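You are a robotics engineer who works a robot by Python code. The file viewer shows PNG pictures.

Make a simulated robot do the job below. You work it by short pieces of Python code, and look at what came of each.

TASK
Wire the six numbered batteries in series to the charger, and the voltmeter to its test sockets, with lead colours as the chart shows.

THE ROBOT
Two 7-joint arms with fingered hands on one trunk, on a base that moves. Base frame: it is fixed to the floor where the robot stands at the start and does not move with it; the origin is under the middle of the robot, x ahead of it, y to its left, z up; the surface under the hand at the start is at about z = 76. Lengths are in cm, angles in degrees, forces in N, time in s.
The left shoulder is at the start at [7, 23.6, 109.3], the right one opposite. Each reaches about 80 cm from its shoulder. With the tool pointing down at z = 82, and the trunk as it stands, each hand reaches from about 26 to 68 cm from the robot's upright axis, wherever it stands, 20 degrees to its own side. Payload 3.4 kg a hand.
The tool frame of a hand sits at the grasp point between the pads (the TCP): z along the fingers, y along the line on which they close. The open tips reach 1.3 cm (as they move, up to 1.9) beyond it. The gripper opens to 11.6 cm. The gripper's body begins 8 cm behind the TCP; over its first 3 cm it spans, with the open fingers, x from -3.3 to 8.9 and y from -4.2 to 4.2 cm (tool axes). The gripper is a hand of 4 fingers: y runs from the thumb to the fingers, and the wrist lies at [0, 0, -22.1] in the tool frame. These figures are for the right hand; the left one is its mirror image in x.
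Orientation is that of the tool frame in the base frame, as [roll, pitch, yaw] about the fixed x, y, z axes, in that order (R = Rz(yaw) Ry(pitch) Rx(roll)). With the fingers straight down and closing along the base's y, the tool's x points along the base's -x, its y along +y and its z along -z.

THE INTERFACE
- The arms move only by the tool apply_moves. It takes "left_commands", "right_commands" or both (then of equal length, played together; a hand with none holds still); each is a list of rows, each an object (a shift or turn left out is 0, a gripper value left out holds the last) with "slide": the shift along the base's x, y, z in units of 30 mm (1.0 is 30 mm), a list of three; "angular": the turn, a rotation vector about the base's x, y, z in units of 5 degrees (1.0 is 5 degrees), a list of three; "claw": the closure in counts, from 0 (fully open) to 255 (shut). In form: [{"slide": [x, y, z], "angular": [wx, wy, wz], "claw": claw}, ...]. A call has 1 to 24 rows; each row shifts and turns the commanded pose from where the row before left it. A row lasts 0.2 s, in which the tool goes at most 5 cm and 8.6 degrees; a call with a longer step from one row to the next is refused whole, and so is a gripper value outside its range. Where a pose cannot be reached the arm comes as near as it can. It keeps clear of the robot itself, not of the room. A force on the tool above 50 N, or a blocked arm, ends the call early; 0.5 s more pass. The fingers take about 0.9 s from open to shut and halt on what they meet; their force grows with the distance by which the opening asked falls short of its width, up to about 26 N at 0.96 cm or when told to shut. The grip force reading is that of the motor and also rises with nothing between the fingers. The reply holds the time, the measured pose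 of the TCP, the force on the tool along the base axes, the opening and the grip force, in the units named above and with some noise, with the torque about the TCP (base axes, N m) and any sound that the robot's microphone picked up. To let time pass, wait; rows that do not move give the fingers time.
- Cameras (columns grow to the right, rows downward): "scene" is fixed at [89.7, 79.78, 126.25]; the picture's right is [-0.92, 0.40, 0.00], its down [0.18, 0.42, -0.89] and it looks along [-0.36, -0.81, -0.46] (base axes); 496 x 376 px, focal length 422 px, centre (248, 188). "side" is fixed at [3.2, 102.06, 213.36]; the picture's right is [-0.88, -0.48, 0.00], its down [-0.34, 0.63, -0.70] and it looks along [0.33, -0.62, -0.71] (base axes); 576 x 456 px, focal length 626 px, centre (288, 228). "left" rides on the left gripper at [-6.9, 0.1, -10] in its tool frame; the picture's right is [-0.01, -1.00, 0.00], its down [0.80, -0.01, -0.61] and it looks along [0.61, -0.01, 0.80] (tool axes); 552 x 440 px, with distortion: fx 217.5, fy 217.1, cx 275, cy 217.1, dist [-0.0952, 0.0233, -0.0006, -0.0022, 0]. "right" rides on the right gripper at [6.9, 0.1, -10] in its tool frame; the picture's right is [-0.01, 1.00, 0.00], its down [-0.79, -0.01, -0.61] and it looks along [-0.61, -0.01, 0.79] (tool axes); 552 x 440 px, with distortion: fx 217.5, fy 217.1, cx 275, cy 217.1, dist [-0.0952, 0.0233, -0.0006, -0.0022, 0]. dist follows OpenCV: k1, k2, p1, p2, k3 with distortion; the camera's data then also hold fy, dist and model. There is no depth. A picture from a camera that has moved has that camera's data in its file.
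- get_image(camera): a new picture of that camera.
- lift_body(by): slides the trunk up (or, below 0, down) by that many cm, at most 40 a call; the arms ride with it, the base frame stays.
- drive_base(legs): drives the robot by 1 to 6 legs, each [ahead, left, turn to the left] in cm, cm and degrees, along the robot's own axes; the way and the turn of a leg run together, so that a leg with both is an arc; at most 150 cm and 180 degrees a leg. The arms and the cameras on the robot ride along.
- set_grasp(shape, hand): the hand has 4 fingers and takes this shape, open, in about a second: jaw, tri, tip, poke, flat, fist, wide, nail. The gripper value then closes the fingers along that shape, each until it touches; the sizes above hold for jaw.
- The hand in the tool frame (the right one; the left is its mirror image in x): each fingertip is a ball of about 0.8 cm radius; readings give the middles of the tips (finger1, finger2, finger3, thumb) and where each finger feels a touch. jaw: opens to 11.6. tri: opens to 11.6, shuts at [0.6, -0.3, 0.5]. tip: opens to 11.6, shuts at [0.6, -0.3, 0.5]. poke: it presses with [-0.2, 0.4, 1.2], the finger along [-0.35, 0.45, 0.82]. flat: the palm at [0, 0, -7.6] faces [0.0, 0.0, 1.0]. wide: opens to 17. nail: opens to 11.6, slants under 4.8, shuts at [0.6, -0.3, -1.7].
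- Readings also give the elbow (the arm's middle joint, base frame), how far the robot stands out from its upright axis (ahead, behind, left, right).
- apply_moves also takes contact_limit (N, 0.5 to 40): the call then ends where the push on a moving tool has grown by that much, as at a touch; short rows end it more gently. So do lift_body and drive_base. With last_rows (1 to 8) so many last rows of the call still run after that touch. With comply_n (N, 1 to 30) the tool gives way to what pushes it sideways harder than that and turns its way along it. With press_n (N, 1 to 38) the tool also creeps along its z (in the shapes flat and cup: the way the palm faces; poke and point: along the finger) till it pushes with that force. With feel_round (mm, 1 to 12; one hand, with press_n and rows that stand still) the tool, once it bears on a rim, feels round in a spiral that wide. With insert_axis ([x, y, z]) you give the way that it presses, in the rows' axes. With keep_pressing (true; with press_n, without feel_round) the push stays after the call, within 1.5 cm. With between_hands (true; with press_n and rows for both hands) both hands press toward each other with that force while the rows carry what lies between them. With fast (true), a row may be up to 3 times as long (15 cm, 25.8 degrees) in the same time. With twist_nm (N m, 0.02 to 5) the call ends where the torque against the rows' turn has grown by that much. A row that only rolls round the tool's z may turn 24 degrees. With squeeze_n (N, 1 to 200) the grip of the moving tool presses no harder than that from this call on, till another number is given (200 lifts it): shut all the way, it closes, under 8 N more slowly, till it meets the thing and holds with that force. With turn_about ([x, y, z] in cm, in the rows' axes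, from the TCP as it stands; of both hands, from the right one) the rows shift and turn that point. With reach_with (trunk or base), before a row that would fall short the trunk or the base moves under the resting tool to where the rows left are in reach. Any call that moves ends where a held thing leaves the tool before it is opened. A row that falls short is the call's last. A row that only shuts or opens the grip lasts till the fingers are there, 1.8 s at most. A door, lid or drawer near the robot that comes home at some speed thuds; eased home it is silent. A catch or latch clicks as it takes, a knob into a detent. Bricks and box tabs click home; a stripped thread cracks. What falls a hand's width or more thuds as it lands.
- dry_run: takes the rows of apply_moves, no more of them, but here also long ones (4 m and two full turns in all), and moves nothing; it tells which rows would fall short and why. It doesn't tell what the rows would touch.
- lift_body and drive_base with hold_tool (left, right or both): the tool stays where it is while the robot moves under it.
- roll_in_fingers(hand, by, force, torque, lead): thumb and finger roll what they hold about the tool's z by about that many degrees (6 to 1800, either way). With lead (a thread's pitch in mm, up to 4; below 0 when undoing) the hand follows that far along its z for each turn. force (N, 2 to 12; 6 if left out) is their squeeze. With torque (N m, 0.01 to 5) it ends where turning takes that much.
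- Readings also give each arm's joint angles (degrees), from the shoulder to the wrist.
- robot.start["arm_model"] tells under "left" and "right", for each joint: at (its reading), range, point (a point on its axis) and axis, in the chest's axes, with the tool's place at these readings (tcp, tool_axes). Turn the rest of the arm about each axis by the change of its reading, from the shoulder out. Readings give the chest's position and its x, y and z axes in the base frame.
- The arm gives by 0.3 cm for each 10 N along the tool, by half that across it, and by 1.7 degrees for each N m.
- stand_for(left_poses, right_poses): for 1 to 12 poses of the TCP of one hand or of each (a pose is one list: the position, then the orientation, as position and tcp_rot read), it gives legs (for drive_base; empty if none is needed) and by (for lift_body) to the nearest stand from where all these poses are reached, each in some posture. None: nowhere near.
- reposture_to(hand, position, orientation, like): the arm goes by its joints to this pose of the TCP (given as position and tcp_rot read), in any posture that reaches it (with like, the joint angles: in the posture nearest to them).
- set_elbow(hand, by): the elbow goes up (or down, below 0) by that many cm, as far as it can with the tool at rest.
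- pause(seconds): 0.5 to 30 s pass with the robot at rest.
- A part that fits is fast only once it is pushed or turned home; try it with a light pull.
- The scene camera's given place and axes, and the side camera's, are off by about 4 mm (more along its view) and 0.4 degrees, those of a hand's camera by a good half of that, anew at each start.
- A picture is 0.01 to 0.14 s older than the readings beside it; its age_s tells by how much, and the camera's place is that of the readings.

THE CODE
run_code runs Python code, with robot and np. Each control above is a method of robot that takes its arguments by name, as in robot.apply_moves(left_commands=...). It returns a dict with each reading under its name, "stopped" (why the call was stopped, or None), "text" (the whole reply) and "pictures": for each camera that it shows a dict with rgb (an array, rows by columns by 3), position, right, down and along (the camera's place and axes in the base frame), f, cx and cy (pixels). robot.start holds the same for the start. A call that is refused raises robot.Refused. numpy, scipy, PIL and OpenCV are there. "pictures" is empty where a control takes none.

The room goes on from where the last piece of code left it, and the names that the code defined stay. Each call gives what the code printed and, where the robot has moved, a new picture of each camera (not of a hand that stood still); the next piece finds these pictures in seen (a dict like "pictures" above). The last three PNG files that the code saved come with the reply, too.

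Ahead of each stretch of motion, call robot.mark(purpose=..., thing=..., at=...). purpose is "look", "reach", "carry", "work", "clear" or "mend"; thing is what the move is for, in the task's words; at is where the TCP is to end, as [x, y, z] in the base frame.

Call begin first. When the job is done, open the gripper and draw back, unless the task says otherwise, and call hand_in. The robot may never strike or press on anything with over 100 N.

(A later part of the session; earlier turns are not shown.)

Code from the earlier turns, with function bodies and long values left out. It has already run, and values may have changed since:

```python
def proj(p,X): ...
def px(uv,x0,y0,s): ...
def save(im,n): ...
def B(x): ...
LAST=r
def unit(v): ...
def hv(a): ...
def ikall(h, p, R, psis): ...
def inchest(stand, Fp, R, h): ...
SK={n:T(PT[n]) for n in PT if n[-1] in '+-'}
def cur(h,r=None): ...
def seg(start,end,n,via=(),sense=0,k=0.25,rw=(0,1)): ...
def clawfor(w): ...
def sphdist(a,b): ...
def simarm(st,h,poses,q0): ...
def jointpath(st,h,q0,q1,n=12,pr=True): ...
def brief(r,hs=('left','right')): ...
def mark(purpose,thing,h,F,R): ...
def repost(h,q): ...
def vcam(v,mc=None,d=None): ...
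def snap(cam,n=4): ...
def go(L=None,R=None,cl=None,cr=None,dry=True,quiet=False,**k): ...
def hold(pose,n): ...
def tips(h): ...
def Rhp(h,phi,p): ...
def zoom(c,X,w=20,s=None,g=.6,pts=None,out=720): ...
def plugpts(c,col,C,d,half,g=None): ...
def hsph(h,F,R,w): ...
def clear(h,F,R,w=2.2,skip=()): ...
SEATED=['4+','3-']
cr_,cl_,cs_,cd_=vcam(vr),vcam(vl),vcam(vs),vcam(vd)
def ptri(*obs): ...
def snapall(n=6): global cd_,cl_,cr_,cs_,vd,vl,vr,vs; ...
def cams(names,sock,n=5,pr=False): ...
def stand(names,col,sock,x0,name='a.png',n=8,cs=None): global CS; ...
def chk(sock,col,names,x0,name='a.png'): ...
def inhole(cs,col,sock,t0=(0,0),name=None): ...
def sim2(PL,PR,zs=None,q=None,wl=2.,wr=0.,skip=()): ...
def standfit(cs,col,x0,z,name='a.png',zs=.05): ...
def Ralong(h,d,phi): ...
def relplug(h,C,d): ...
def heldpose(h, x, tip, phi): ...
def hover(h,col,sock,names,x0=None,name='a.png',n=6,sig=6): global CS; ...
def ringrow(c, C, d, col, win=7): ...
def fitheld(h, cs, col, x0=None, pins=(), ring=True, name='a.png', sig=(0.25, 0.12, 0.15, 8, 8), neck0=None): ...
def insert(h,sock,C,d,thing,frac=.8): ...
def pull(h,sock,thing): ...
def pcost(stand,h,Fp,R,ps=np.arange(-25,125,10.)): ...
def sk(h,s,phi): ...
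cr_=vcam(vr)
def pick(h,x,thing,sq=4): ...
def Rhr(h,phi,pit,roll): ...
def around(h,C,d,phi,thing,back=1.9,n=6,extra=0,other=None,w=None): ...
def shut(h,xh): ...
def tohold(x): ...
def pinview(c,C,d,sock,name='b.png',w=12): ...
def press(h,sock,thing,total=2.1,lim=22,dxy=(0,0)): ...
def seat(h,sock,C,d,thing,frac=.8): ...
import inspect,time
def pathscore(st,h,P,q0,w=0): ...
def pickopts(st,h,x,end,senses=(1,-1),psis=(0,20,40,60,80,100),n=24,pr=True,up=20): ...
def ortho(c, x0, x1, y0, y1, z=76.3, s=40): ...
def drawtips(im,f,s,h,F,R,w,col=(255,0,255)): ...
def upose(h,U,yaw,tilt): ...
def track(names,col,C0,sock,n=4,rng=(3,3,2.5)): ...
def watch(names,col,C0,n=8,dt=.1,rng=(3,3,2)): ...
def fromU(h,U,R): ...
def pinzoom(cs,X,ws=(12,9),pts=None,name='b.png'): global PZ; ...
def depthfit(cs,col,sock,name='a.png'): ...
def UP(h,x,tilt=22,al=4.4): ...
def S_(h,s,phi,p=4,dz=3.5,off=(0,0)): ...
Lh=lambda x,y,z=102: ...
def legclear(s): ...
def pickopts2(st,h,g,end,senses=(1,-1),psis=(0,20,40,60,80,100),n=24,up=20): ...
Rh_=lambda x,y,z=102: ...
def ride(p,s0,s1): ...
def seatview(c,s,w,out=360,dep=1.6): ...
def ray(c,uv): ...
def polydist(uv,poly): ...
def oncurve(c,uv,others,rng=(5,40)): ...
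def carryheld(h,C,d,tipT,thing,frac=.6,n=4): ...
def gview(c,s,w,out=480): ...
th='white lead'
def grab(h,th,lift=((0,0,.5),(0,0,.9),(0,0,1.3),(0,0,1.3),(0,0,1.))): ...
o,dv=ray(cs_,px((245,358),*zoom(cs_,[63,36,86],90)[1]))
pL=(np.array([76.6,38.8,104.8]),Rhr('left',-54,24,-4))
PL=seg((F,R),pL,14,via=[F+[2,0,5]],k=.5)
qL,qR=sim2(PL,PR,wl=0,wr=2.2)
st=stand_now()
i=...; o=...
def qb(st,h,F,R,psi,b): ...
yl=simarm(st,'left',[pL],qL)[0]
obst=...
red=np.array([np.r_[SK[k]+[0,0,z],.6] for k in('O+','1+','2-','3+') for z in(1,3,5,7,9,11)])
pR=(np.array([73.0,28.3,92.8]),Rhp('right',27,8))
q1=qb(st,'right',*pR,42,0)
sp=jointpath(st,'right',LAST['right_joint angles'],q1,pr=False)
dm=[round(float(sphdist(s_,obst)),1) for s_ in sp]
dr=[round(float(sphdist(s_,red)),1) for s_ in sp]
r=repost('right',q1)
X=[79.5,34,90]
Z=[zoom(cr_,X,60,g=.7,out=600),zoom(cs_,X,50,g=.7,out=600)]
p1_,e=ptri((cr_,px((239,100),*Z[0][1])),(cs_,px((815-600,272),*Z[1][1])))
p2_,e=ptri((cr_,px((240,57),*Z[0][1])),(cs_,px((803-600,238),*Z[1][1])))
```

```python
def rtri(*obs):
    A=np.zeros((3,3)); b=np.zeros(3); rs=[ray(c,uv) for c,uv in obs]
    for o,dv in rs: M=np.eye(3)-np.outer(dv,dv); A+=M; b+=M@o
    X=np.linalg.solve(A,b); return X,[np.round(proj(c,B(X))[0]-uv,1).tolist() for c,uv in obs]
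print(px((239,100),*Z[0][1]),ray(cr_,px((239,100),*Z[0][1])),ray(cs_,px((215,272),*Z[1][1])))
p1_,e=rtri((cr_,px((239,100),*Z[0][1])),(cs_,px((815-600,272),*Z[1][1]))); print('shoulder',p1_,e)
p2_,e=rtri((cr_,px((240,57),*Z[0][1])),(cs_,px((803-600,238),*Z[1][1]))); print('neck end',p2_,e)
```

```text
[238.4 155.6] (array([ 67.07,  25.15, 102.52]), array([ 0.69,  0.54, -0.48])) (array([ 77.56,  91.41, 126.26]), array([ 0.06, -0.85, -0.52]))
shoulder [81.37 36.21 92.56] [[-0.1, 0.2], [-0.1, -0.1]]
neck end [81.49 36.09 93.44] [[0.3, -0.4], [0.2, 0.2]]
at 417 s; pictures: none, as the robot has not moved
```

```python
F,R=cur('left'); pL=(np.array([78.2,37.4,104.0]),Rhr('left',-66,32,-5))
P=seg((F,R),pL,7,k=.5); sim2(P,[cur('right')],wl=0,wr=2.2); assert sim2.worst>1
mark('carry',th,'left',*pL); go(L=P)
S=[]
for i in range(6): S.append((vcam(snap('right',1)),vcam(snap('scene',1)))); time.sleep(.12)
X=[81,34,89.5]; Z=[zoom(S[-1][0],X,60,g=.7,out=600),zoom(S[-1][1],X,50,g=.7,out=600)]; print([z[1] for z in Z]); save(np.hstack([z[0] for z in Z]),'a.png')
save(np.vstack([np.hstack([zoom(s_[k],X,w,g=.7,out=240)[0] for s_ in S]) for k,w in((0,60),(1,40))]),'b.png')
```

```text
left [ 50  25 -33  80  87 -72  37] psi 41 m 42 j 3 arm {} hand {}
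   right [ 11  19 -51 108 133  44 -23] psi 41 m 31 j 0 arm {} hand {}
   between 8.1 (row 6)
t 418.5 stopped: None stand [ 22.9   17.68  13.28 120.51]
  left F [ 78.17  37.26 103.81] z [ 0.39 -0.75 -0.53] w 0.01 g 11.8 f [-0.1  -0.01 -0.2 ] q [ 50  26 -34  82  87 -71  38] el [ 42.   57.1 106.4]
    left_touch : [None, [1.9, 0.3, -1.54], [2.02, -0.34, -1.62], None]
[(199, 131, 5), (78, 189, 6)]
at 420 s; pictures: scene, left, side, a.png, b.png
```

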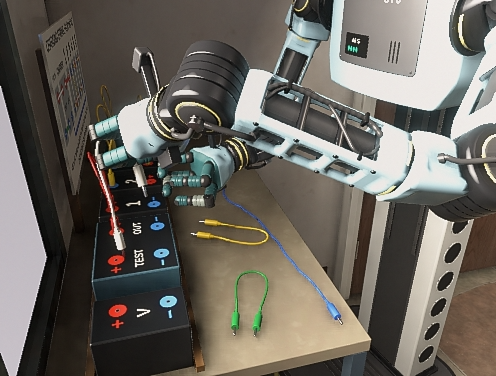

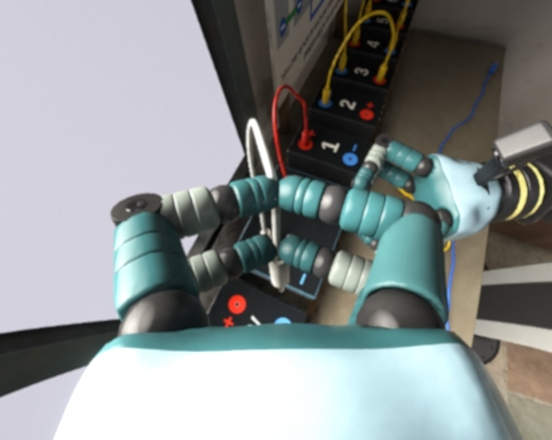

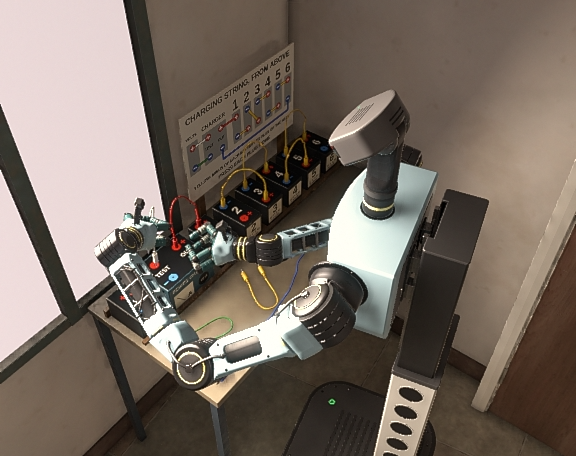

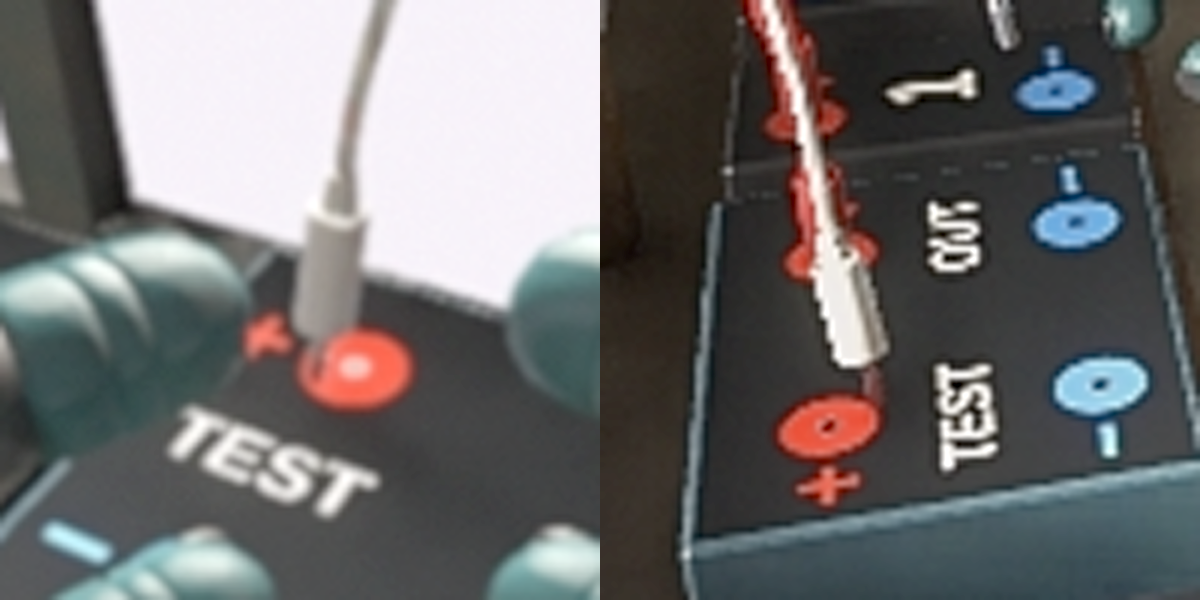

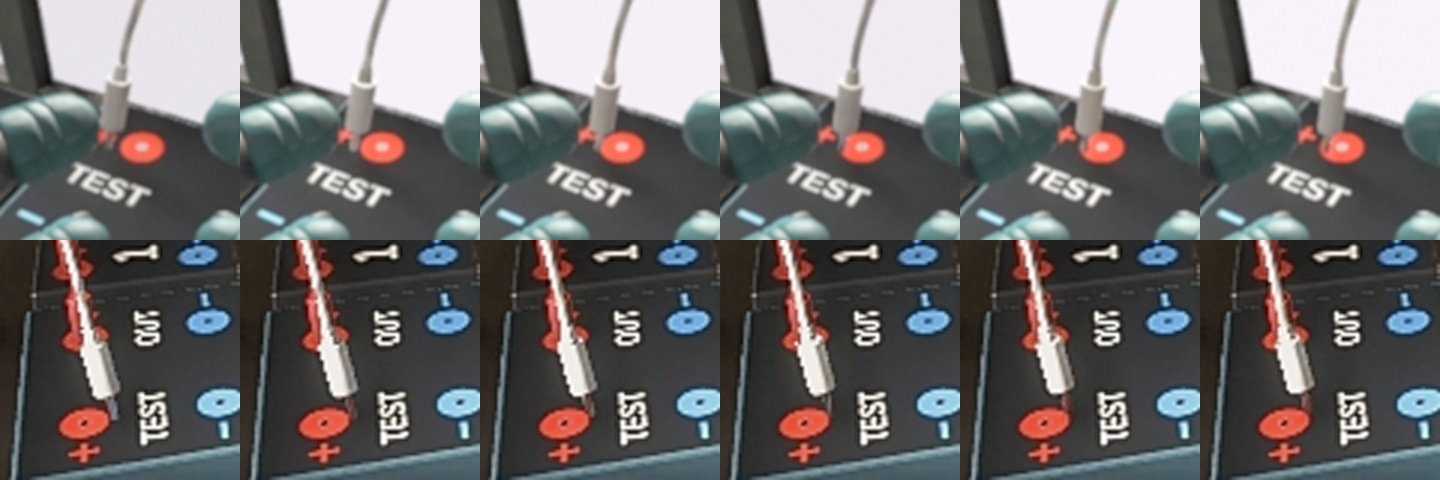

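```python
tp,e=rtri((S[-1][0],px((318,378),*Z[0][1])),(S[-1][1],px((877-600,402),*Z[1][1]))); print(tp,e)
F,R=cur('left'); dz=tp[2]-86.03; dx=np.clip(81.0-tp[0],-1.5,0)
F1=F+[dx,0,-dz*.4]; F2=F+[dx-.4,.4,-dz-.35]
P=seg((F,R),(F2,R),8,via=[F+[dx,0,0],F+[dx,0,-dz]],k=.5)
mark('carry',th,'left',F2,R); go(L=P)
CS=[cams(['right'],'T+',5)[0],vcam(snap('scene',6))]
X=[81,34,88]; Z=[zoom(CS[0],X,40,g=.7,out=640),zoom(CS[1],X,32,g=.7,out=640)]; print([z[1] for z in Z]); save(np.hstack([z[0] for z in Z]),'b.png')
```

```text
[81.99 34.34 86.69] [[0.4, -0.6], [0.4, 0.2]]
t 421.5 stopped: None stand [ 22.89  17.69  13.28 120.51]
  left F [ 76.93  37.61 102.97] z [ 0.39 -0.75 -0.53] w 0.01 g 12.4 f [-0.23  0.17  0.2 ] q [ 47  28 -34  86  87 -70  39] el [ 40.7  57.9 105.2]
    left_touch : [None, [1.92, 0.34, -1.65], [1.97, -0.25, -1.6], None]
[(220, 163, 8), (98, 215, 10)]
at 421 s; pictures: scene, left, side, b.png
```

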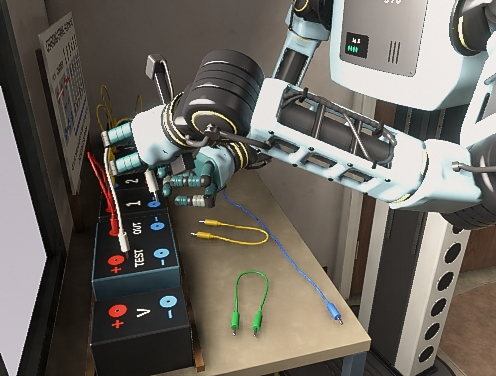

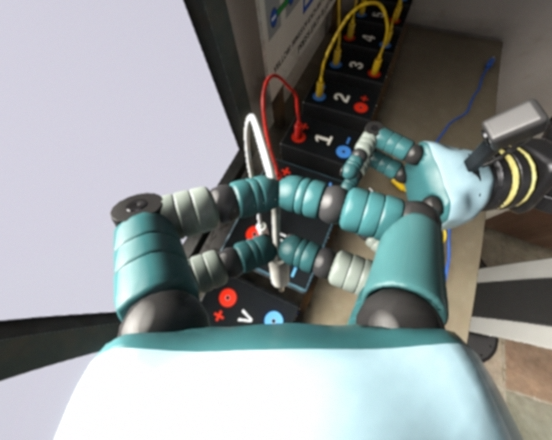

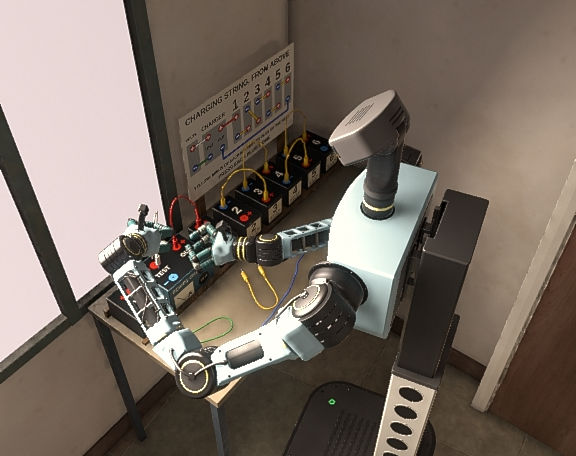

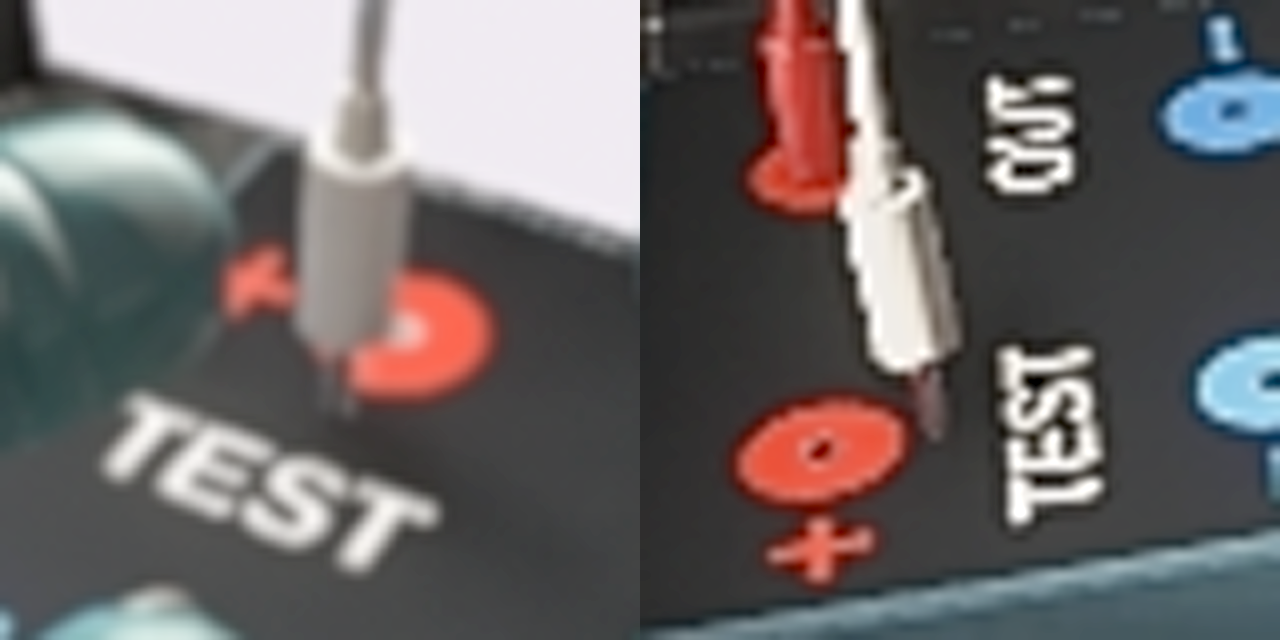

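```python
tp,e=rtri((CS[0],px((337,417),*Z[0][1])),(CS[1],px((933-640,438),*Z[1][1]))); print(tp,e)
sh,e=rtri((CS[0],px((360,152),*Z[0][1])),(CS[1],px((882-640,195),*Z[1][1]))); print(sh,e,np.linalg.norm(sh-tp),unit(tp-sh))
C,d=standfit(CS,'W',[tp[0],tp[1],*(57.3*unit(tp-sh)[:2])],tp[2],zs=.15); print(C,d)
```

```text
[81.56 34.17 85.92] [[0.8, -1.0], [0.8, 0.4]]
[81.8  33.77 90.29] [[0.6, -0.8], [0.5, 0.4]] 4.389122817675392 [-0.05  0.09 -0.99]
fit [81.42 34.17 86.   -5.78  4.29] bias 0.06 n [52, 27] rms 0.29 
[81.72 33.95 88.98] [-0.1   0.07 -0.99]
at 421 s; pictures: a.png
```

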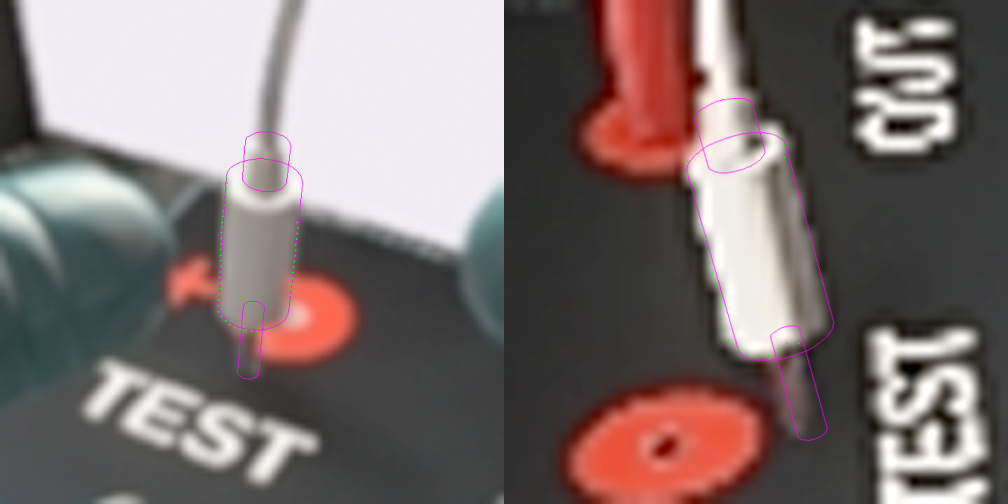

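```python
d=unit([-.065,.085,-1]); C=np.array([81.52,34.17,85.98])-3*d
xh=around('right',C,d,20,th,n=8,extra=0)
CS=[cams(['right'],'T+',5)[0],vcam(snap('scene',6))]
xh,C,d=fitheld('right',CS,'W',xh,sig=(.2,.3,.3,4,4)); print(C+3*d,d)
```

```text
left [ 48  28 -34  85  87 -70  38] psi 43 m 44 j 1 arm {} hand {}
   right [ 23   1 -48  75 111  39   3] psi 36 m 23 j 8 arm {} hand {'O+': 1.2, 'charger': 2.7}
   between 4.6 (row 7)
t 423.4 stopped: None stand [ 22.92  17.73  13.28 120.51]
  right F [81.88 33.72 91.28] z [ 0.94  0.34 -0.03] w 2.24 g 0.1 f [-0.17 -0.23  0.1 ] q [ 22   1 -47  77 111  39   1] el [46.4  0.7 95.6]
    left_touch : [None, [1.91, 0.31, -1.53], [1.95, -0.33, -1.6], None]
axis in hand y -0.00 z -0.02 along 2.33 d [-1. -0.  0.]
held [ 2.29  0.09  0.06 -0.39 -0.3  -0.24] n [89, 25] rms 0.35 ring 20.9
[81.58 34.13 86.01] [-0.07  0.09 -0.99]
at 423 s; pictures: scene, right, side, a.png
```

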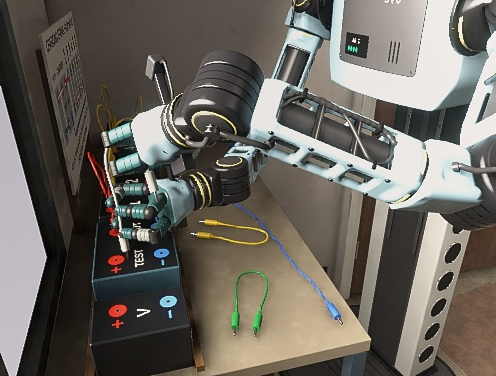

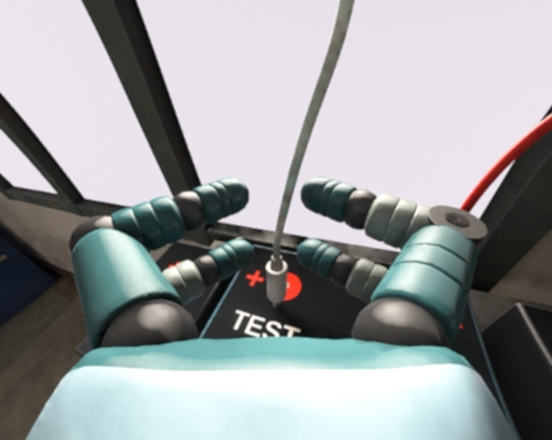

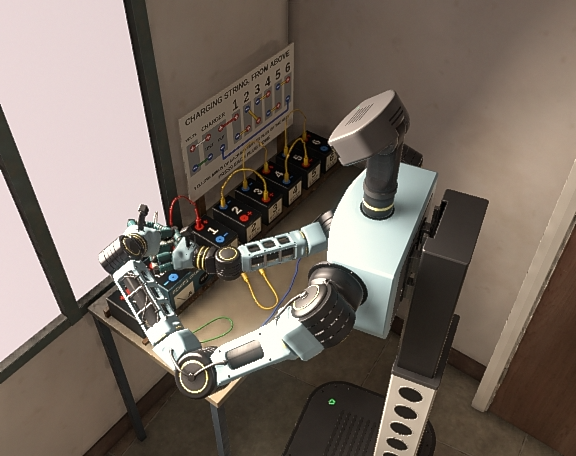

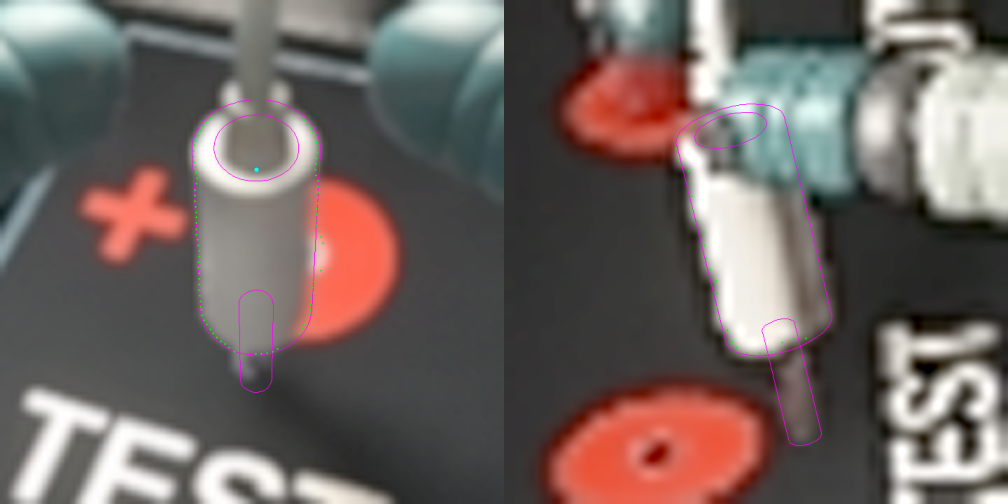

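```python
ok=shut('right',xh); print(ok)
CS=[cams(['right'],'T+',5)[0],vcam(snap('scene',6))]
xh,C,d=fitheld('right',CS,'W',[2.25,0,.08,0,0],name='b.png'); print(C+3*d,d)
x2=xh.copy(); x2[3]*=.6; x2[4]=max(x2[4],2.)
Fp,Rp=heldpose('right',tohold(x2),SK['T+']+[0,0,.8],14); print(Fp,Rp[:,2])
F,R=cur('right'); PR=seg((F,R),(Fp,Rp),7,via=[F+[0,0,1.3]],k=.5)
pL=(np.array([81.3,41.0,100.8]),Rhr('left',-50,18,-2)); PL=seg(cur('left'),pL,7,via=[np.array([80,40.5,103.])],k=.5)
sim2(PL,PR,wl=0,wr=0)
if ok and sim2.worst>.5:
    mark('carry','white plug to TEST+','right',Fp,Rp); go(L=PL,R=PR); tips('right'); tips('left')
    CS=[cams(['right'],'T+',5,pr=True)[0],vcam(snap('scene',6)),vcam(snap('left',4))]
    xh,C,d=fitheld('right',CS[:2],'W',x2); print(C+3*d-SK['T+'],d)
    save(np.hstack([zoom(c,SK['T+']+[0,0,1.2],w,g=.6,pts=[C+1.4*d,C+3*d,SK['T+']],out=540)[0] for c,w in zip(CS,(27,15,27))]),'c.png')
```

```text
t 425.8 stopped: None stand [ 22.89  17.73  13.28 120.52]
  right F [81.91 33.63 91.27] z [ 0.94  0.34 -0.03] w 0.02 g 26.0 f [0.16 0.23 0.87] q [ 22   1 -47  77 111  38   1] el [46.2  0.8 95.7]
    left_touch : [None, [1.96, 0.34, -1.63], [2.01, -0.3, -1.57], None]
    right_touch : [None, [-1.98, 0.28, -1.84], [-1.99, -0.3, -1.79], None]
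   tips [[1.88, 0.81, -1.84], [-1.91, 0.8, -1.81], [-1.88, -0.77, -1.72], [1.89, -0.67, -1.84]] touch [None, [-1.98, 0.28, -1.84], [-1.99, -0.3, -1.79], None]
True
held [ 2.18  0.03  0.05  0.4  -0.7  -0.07] n [76, 23] rms 0.31 ring 4.3
[81.58 34.   86.12] [-0.08  0.07 -0.99]
[83.3  34.08 92.02] [ 0.97  0.24 -0.03]
   left [ 39  25 -26  79  90 -55  34] psi 35 m 45 j 4 arm {} hand {}
   right [ 26  -4 -47  69 109  45  -2] psi 34 m 18 j 2 arm {} hand {'charger': 2.9, 'O+': 1.9}
   between 3.5 (row 6)
t 427.7 stopped: None stand [ 22.92  17.74  13.28 120.48]
  left F [ 81.37  41.24 100.72] z [ 0.62 -0.72 -0.31] w 0.01 g 11.7 f [ 0.38 -0.55  0.6 ] q [ 39  25 -26  80  90 -56  34] el [ 38.8  56.2 102.4]
  right F [83.23 33.93 92.  ] z [ 0.97  0.24 -0.03] w 0.02 g 12.1 f [-0.1  -0.72 -0.5 ] q [ 26  -4 -48  71 110  45  -2] el [47.3  2.9 96.7]
    left_touch : [None, [1.92, 0.34, -1.58], [1.97, -0.28, -1.59], None]
    right_touch : [None, [-2.07, 0.22, -1.81], [-1.96, -0.3, -1.8], None]
   tips [[1.93, 0.9, -1.67], [-1.84, 0.9, -1.68], [-1.86, -0.8, -1.67], [1.9, -0.72, -1.75]] touch [None, [-2.07, 0.22, -1.81], [-1.96, -0.3, -1.8], None]
   tips [[-1.96, 0.64, -1.8], [1.89, 0.83, -1.71], [1.82, -0.86, -1.81], [-1.94, -0.65, -1.76]] touch [None, [1.92, 0.34, -1.58], [1.97, -0.28, -1.59], None]
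  local shifts [[-0.07, 0.4]]
held [ 2.23  0.05  0.02  2.86  0.91 -0.09] n [69, 21] rms 0.21 ring 9.3
[-0.09 -0.41  0.73] [-0.   -0.05 -1.  ]
at 428 s; pictures: scene, right, left, side, b.png, a.png, c.png
```

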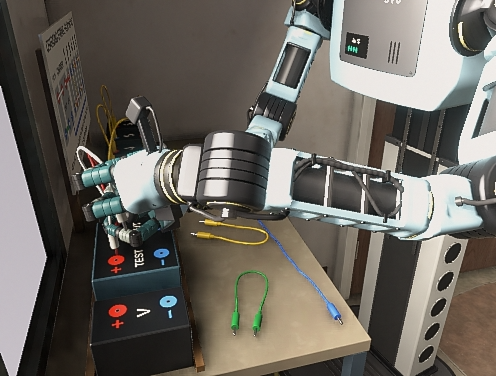

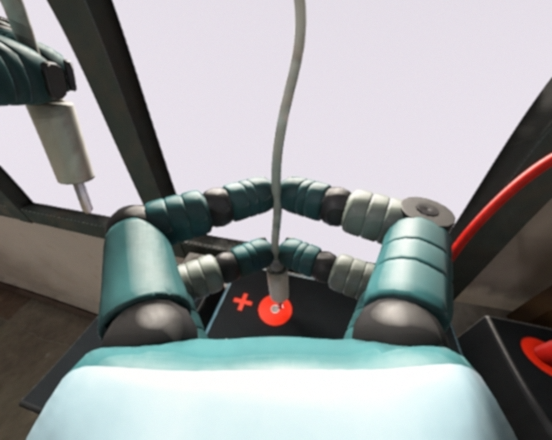

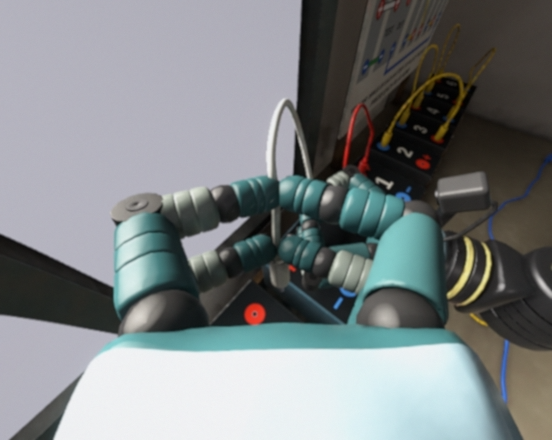

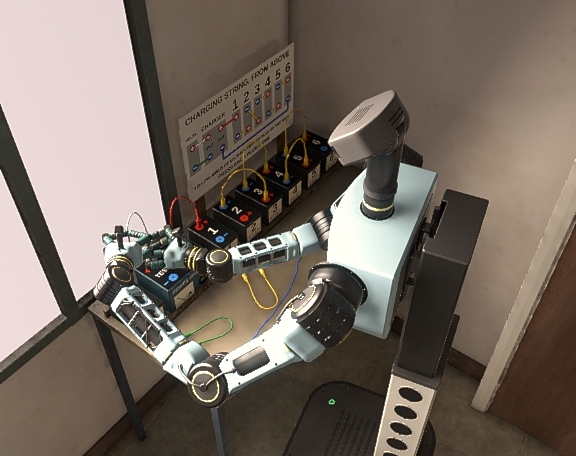

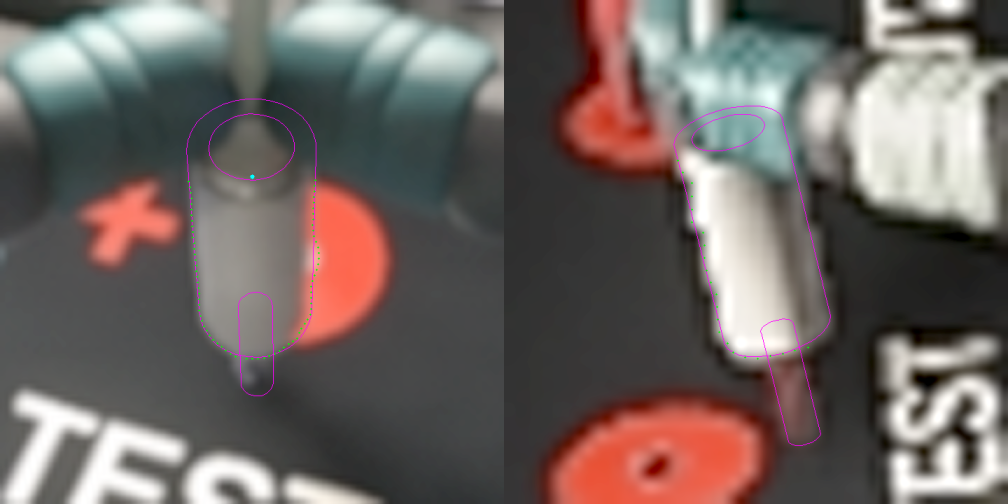

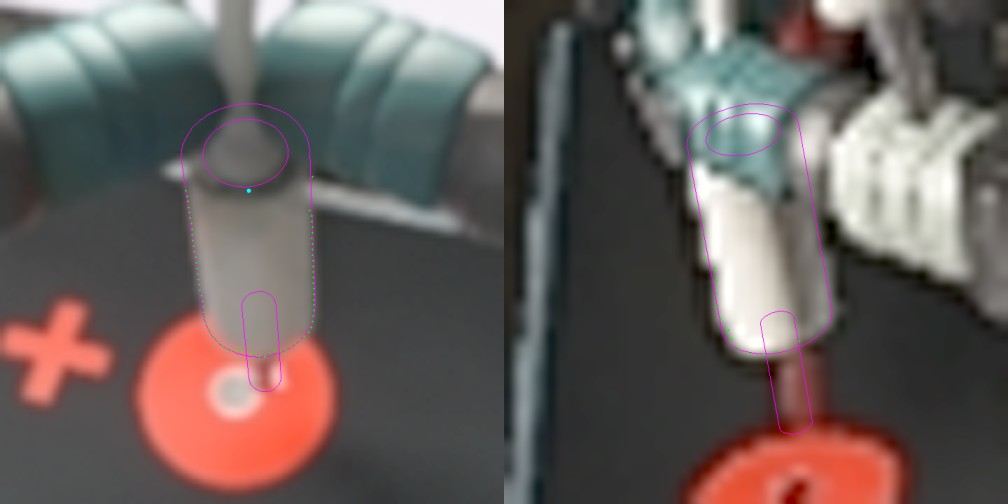

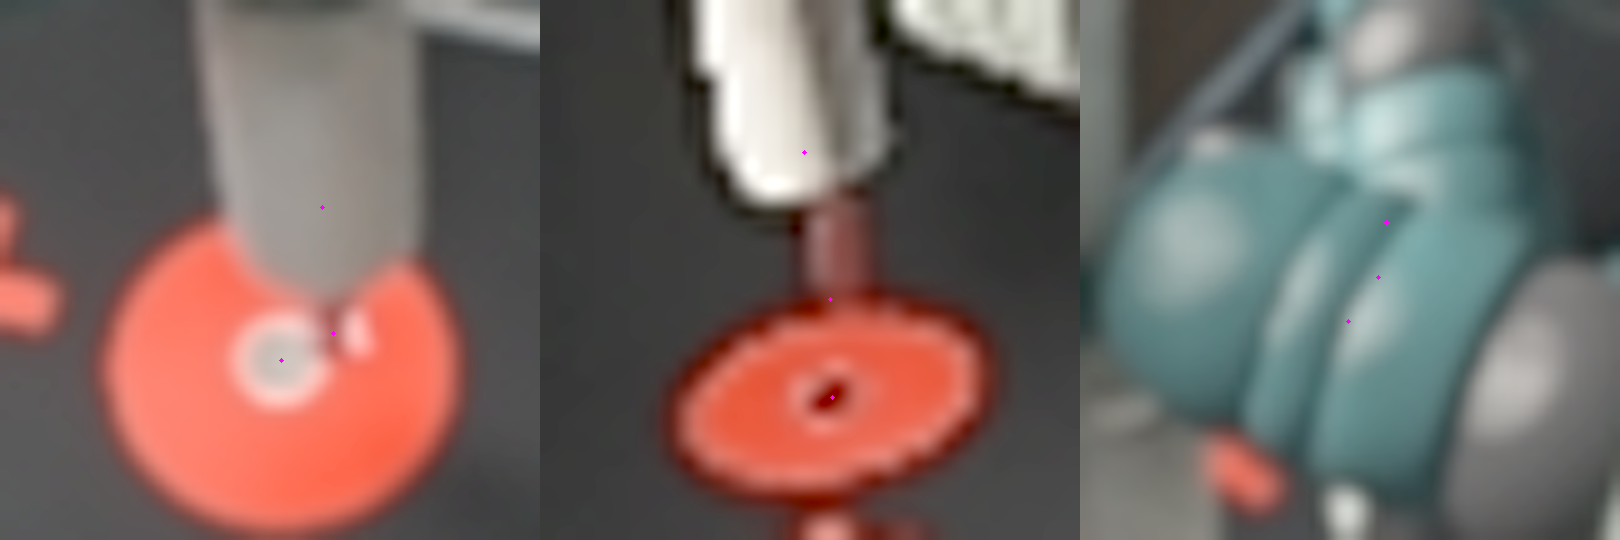

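```python
oz=zoom(CS[1],SK['T+']+[0,0,1.2],15,out=540)[1]; oz0=zoom(CS[0],SK['T+']+[0,0,1.2],27,out=540)[1]
xh,C,d=fitheld('right',CS[:1],'W',xh,pins=[(CS[1],px((840-540,245),*oz)),(CS[0],px((340,333),*oz0))],name=None); print(C+3*d-SK['T+'],d)
C,d=carryheld('right',C,d,SK['T+']+[0,0,.45],'white plug to TEST+',frac=.5,n=3); print(C+3*d-SK['T+'],d)
CS=[cams(['right'],'T+',5,pr=True)[0],vcam(snap('scene',8))]
Z=[zoom(c,SK['T+']+[0,0,1.0],w,g=.6,pts=[C+1.4*d,C+3*d,SK['T+']],out=540) for c,w in zip(CS,(27,15))]; save(np.hstack([z[0] for z in Z]),'c.png')
```

```text
held [ 2.06  0.05 -0.13  3.15  1.12 -0.25] n [68] rms 0.21 ring 9.3
[-0.21 -0.46  0.91] [ 0.   -0.05 -1.  ]
t 428.7 stopped: None stand [ 22.85  17.79  13.27 120.4 ]
  right F [83.42 34.2  91.52] z [ 0.97  0.25 -0.03] w 0.02 g 11.5 f [-0.11  0.08 -0.8 ] q [ 27  -4 -48  68 108  45   1] el [47.6  3.5 97.1]
    left_touch : [None, [1.93, 0.3, -1.66], [1.99, -0.27, -1.62], None]
    right_touch : [None, [-1.98, 0.28, -1.83], [-1.96, -0.39, -1.8], None]
[-0.04 -0.09  0.42] [ 0.   -0.03 -1.  ]
  local shifts [[-0.13, 1.33]]
at 429 s; pictures: scene, right, side, c.png
```

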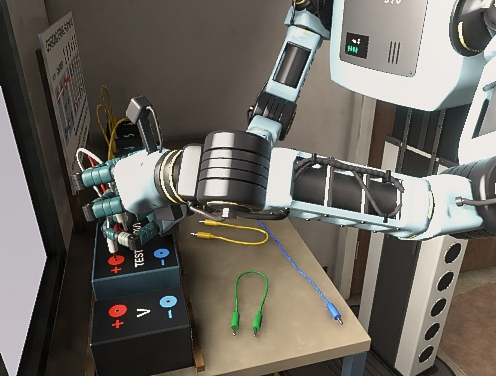

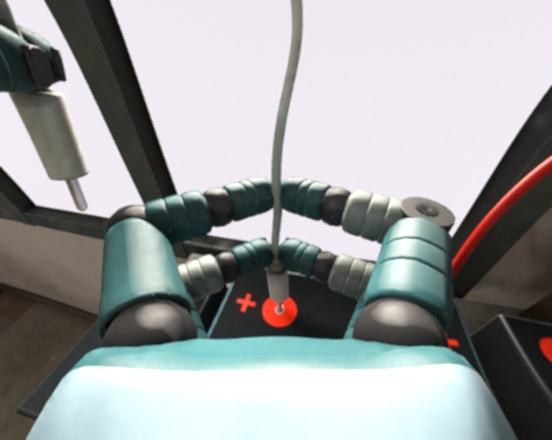

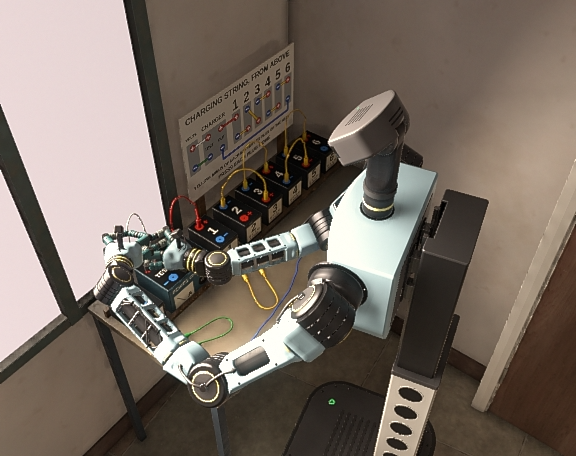

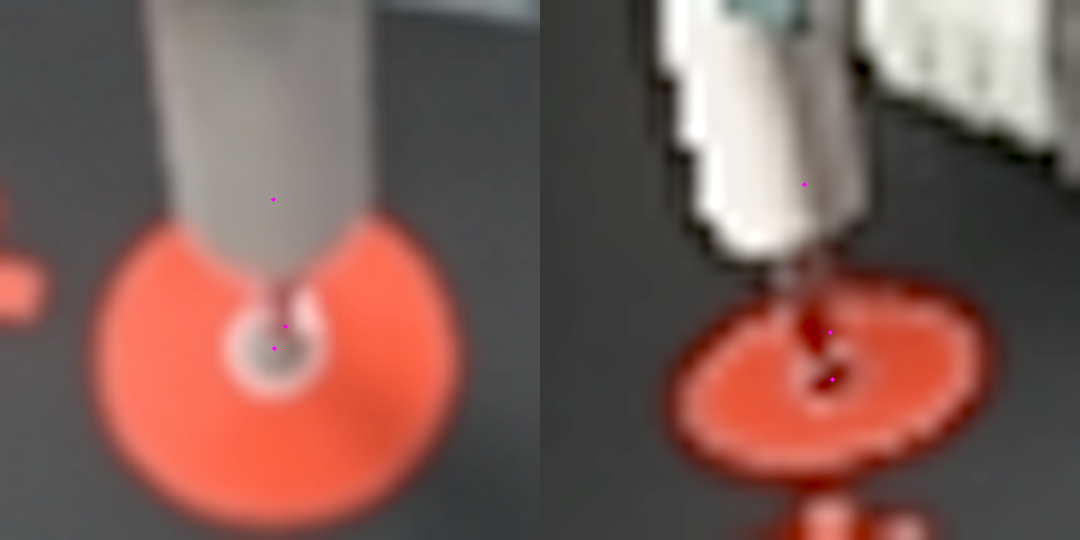

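```python
C=SK['T+']+[.06,-.07,.36]-3*d
ok=seat('right','T+',C,d,'white lead',frac=0); print(ok,cur('right')[0]-SK['T+'],SEATED)
```

```text
t 430.7 stopped: stopped in row 7 (right hand): the force on the tool changed by as much as was asked; the commanded pose now lies on the row's line, as far along as the tool got stand [ 23.08  17.76  13.27 120.48]
  right F [83.54 34.28 90.64] z [ 0.97  0.25 -0.03] w 0.02 g 18.0 f [-0.1  -0.01 -3.5 ] q [ 27  -5 -49  66 107  45   3] el [47.5  3.6 97.2]
    left_touch : [None, [1.94, 0.27, -1.6], [2.01, -0.22, -1.54], None]
    right_touch : [None, [-2.07, 0.3, -1.7], [-2.1, -0.26, -1.81], None]
    stopped in row 7 (right hand) : the force on the tool changed by as much as was asked; the commanded pose now lies on the row's line, as far along as the tool got
pin depth 0.52
t 433.1 stopped: stopped in row 9 (right hand): the force on the tool changed by as much as was asked; the commanded pose now lies on the row's line, as far along as the tool got stand [ 22.78  17.59  13.28 120.48]
  right F [83.67 34.34 89.3 ] z [ 0.97  0.25 -0.03] w 0.02 g 26.3 f [-2.74 -2.72  8.4 ] q [ 27  -5 -49  63 105  44   6] el [47.3  3.9 97.4]
    left_touch : [None, [1.88, 0.28, -1.54], [2.03, -0.26, -1.59], None]
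    right_touch : [None, [-2.01, 0.3, -1.87], [-1.91, -0.27, -1.96], None]
    heard : snap
    stopped in row 9 (right hand) : the force on the tool changed by as much as was asked; the commanded pose now lies on the row's line, as far along as the tool got
   tips [[1.84, 0.78, -1.79], [-1.92, 0.82, -1.81], [-1.85, -0.79, -1.84], [1.86, -0.57, -1.79]] touch [None, [-2.01, 0.3, -1.87], [-1.91, -0.27, -1.96], None]
t 434.3 stopped: None stand [ 23.01  17.71  13.28 120.4 ]
  right F [83.64 34.26 89.97] z [ 0.97  0.25 -0.03] w 0.02 g 25.7 f [-2.05 -1.43 -5.17] q [ 27  -5 -48  64 105  44   5] el [47.4  4.1 97. ]
    left_touch : [None, [1.85, 0.21, -1.59], [2.03, -0.34, -1.62], None]
    right_touch : [None, [-2.09, 0.3, -1.92], [-2.09, -0.2, -1.96], None]
   tips [[1.84, 0.78, -1.79], [-1.92, 0.82, -1.81], [-1.85, -0.79, -1.84], [1.86, -0.57, -1.79]] touch [None, [-2.09, 0.3, -1.92], [-2.09, -0.2, -1.96], None]
True [0.28 0.2  3.93] ['4+', '3-', '5-', '6+', '4-', '5+', '3+', '2-', 'O+', '1+', 'T+']
at 434 s; pictures: scene, right, side
```

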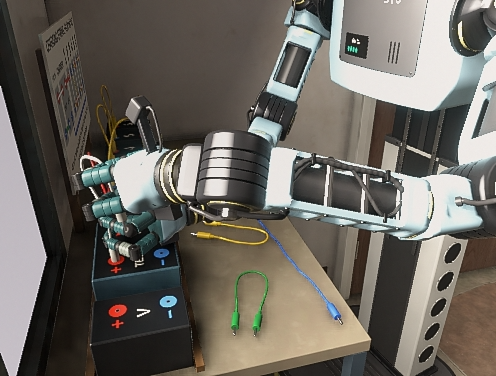

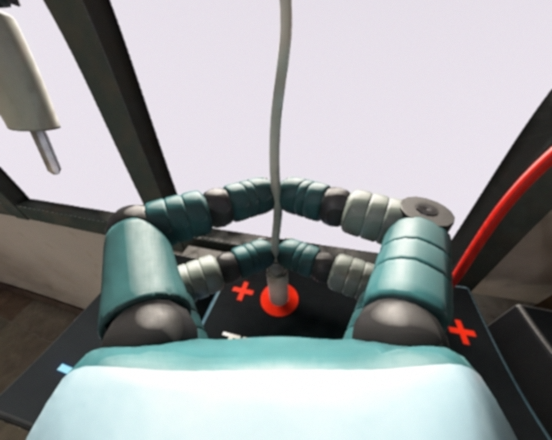

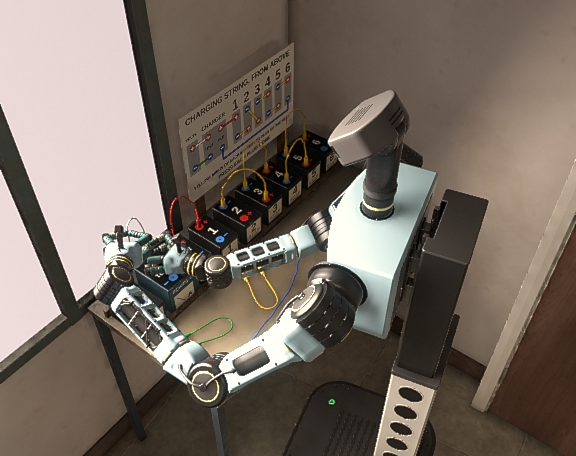

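```python
cl=vcam(snap('left',6)); cr=vcam(snap('right',6)); cs=vcam(snap('scene',6))
xl,C,d=fitheld('left',[cl,cr,cs],'W',[2.45,0,.15,0,5],sig=(.3,.1,.15,8,8),ring=False); print(C+3*d-SK['V+'],d)
```

```text
held [ 2.46  0.07  0.08 -6.41 10.26  0.03] n [39, 6, 11] rms 0.30 
[-2.7  -1.94 11.33] [-0.15  0.05 -0.99]
at 434 s; pictures: a.png
```

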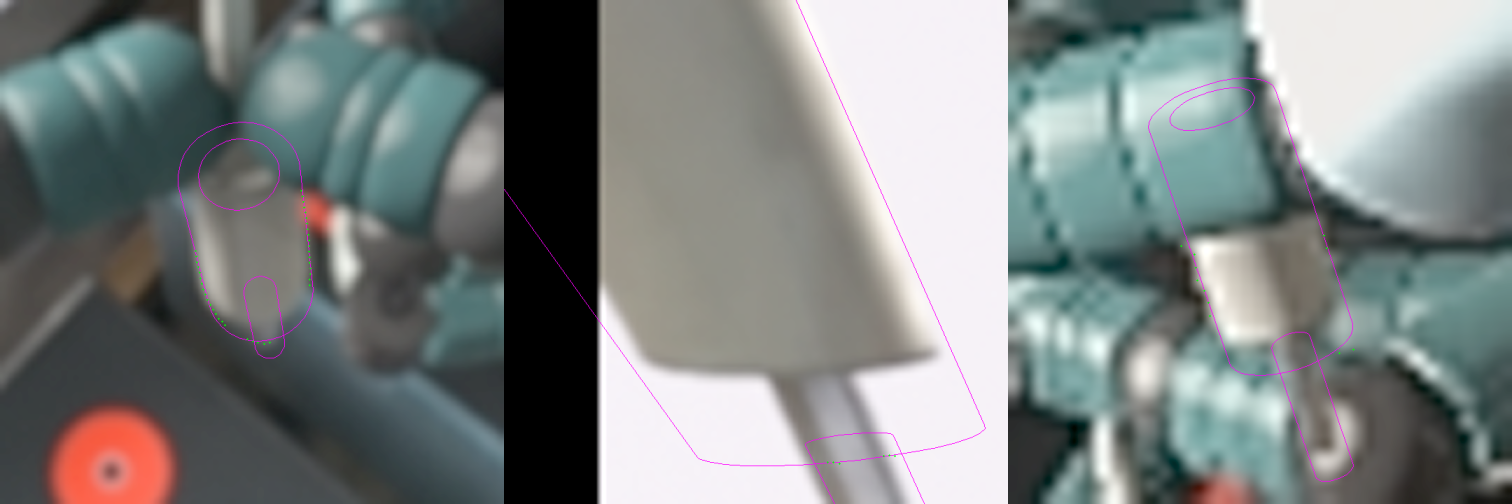

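```python
xl=np.array([2.3,.05,.1,-5,8.])
pL=heldpose('left',tohold(xl),SK['V+']+[0,0,1.5],-38); print(pL[0],pL[1][:,2])
F,R=cur('right'); pR=(np.array([73.5,30.5,92.3]),Rhp('right',34,12))
PR=[(F-[0,0,.25],R)]*2+seg((F-[0,0,.25],R),pR,9,via=[F-5*R[:,2]+[0,0,.8]],k=.4)
Fl,Rl=cur('left'); PL=hold((Fl,Rl),4)+seg((Fl,Rl),pL,12,via=[np.r_[pL[0][:2]+[0,.5],98]],k=.5)
sim2(PL,PR,wl=0,wr=2.2,skip=('T+',)); print([clear('right',*p,2.2).get('T+') for p in PR],clear('left',*pL,0)); assert sim2.worst>.3
mark('carry','white plug to V+','left',*pL); go(L=PL,R=PR,cr=clawfor(2.2)); tips('left')
CS=cams(['left','right','scene'],'V+',5,pr=True)
xl,C,d=fitheld('left',CS,'W',xl,sig=(.3,.1,.15,6,6),ring=False); print(C+3*d-SK['V+'],d)
Z=[zoom(c,SK['V+']+[0,0,1.6],w,g=.6,pts=[C+1.4*d,C+3*d,SK['V+']],out=540) for c,w in zip(CS,(27,27,18))]; save(np.hstack([z[0] for z in Z]),'c.png')
```

```text
[83.26 43.37 90.87] [ 0.78 -0.61 -0.14]
   left [ 28  15 -16  65  99 -43   3] psi 22 m 37 j 4 arm {} hand {}
   right [ 17  20 -53 107 147  42 -31] psi 45 m 17 j 8 arm {} hand {'charger': 1.0, 'O+': 0.9}
   between 4.6 (row 5)
[0.7, 0.7, 0.6, 0.8, 1.6, 3.0, None, None, None, None, None] {}
t 438.1 stopped: None stand [ 22.81  17.75  13.28 120.45]
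  left F [83.24 43.54 90.75] z [ 0.78 -0.6  -0.14] w 0.01 g 11.9 f [-0.18 -0.13  0.  ] q [ 28  15 -16  66  99 -44   3] el [37.3 51.7 98.3]
  right F [73.4  30.7  92.49] z [ 0.81  0.55 -0.21] w 2.29 g 0.0 f [ 0.23 -0.17 -0.6 ] q [ 15  18 -52 107 146  41 -33] el [44.3 -8.3 95.1]
    left_touch : [None, [1.83, 0.3, -1.64], [2.02, -0.35, -1.66], None]
   tips [[-1.96, 0.64, -1.8], [1.89, 0.83, -1.71], [1.82, -0.86, -1.81], [-1.94, -0.65, -1.76]] touch [None, [1.83, 0.3, -1.64], [2.02, -0.35, -1.66], None]
  local shifts [[0.31, -0.8]]
  local shifts [[-0.46, -0.76]]
held [ 2.19 -0.01  0.35 -4.76  6.64  0.08] n [57, 38, 0] rms 0.22 
[0.07 0.08 1.48] [-0.02  0.02 -1.  ]
at 438 s; pictures: scene, right, left, side, a.png, c.png
```

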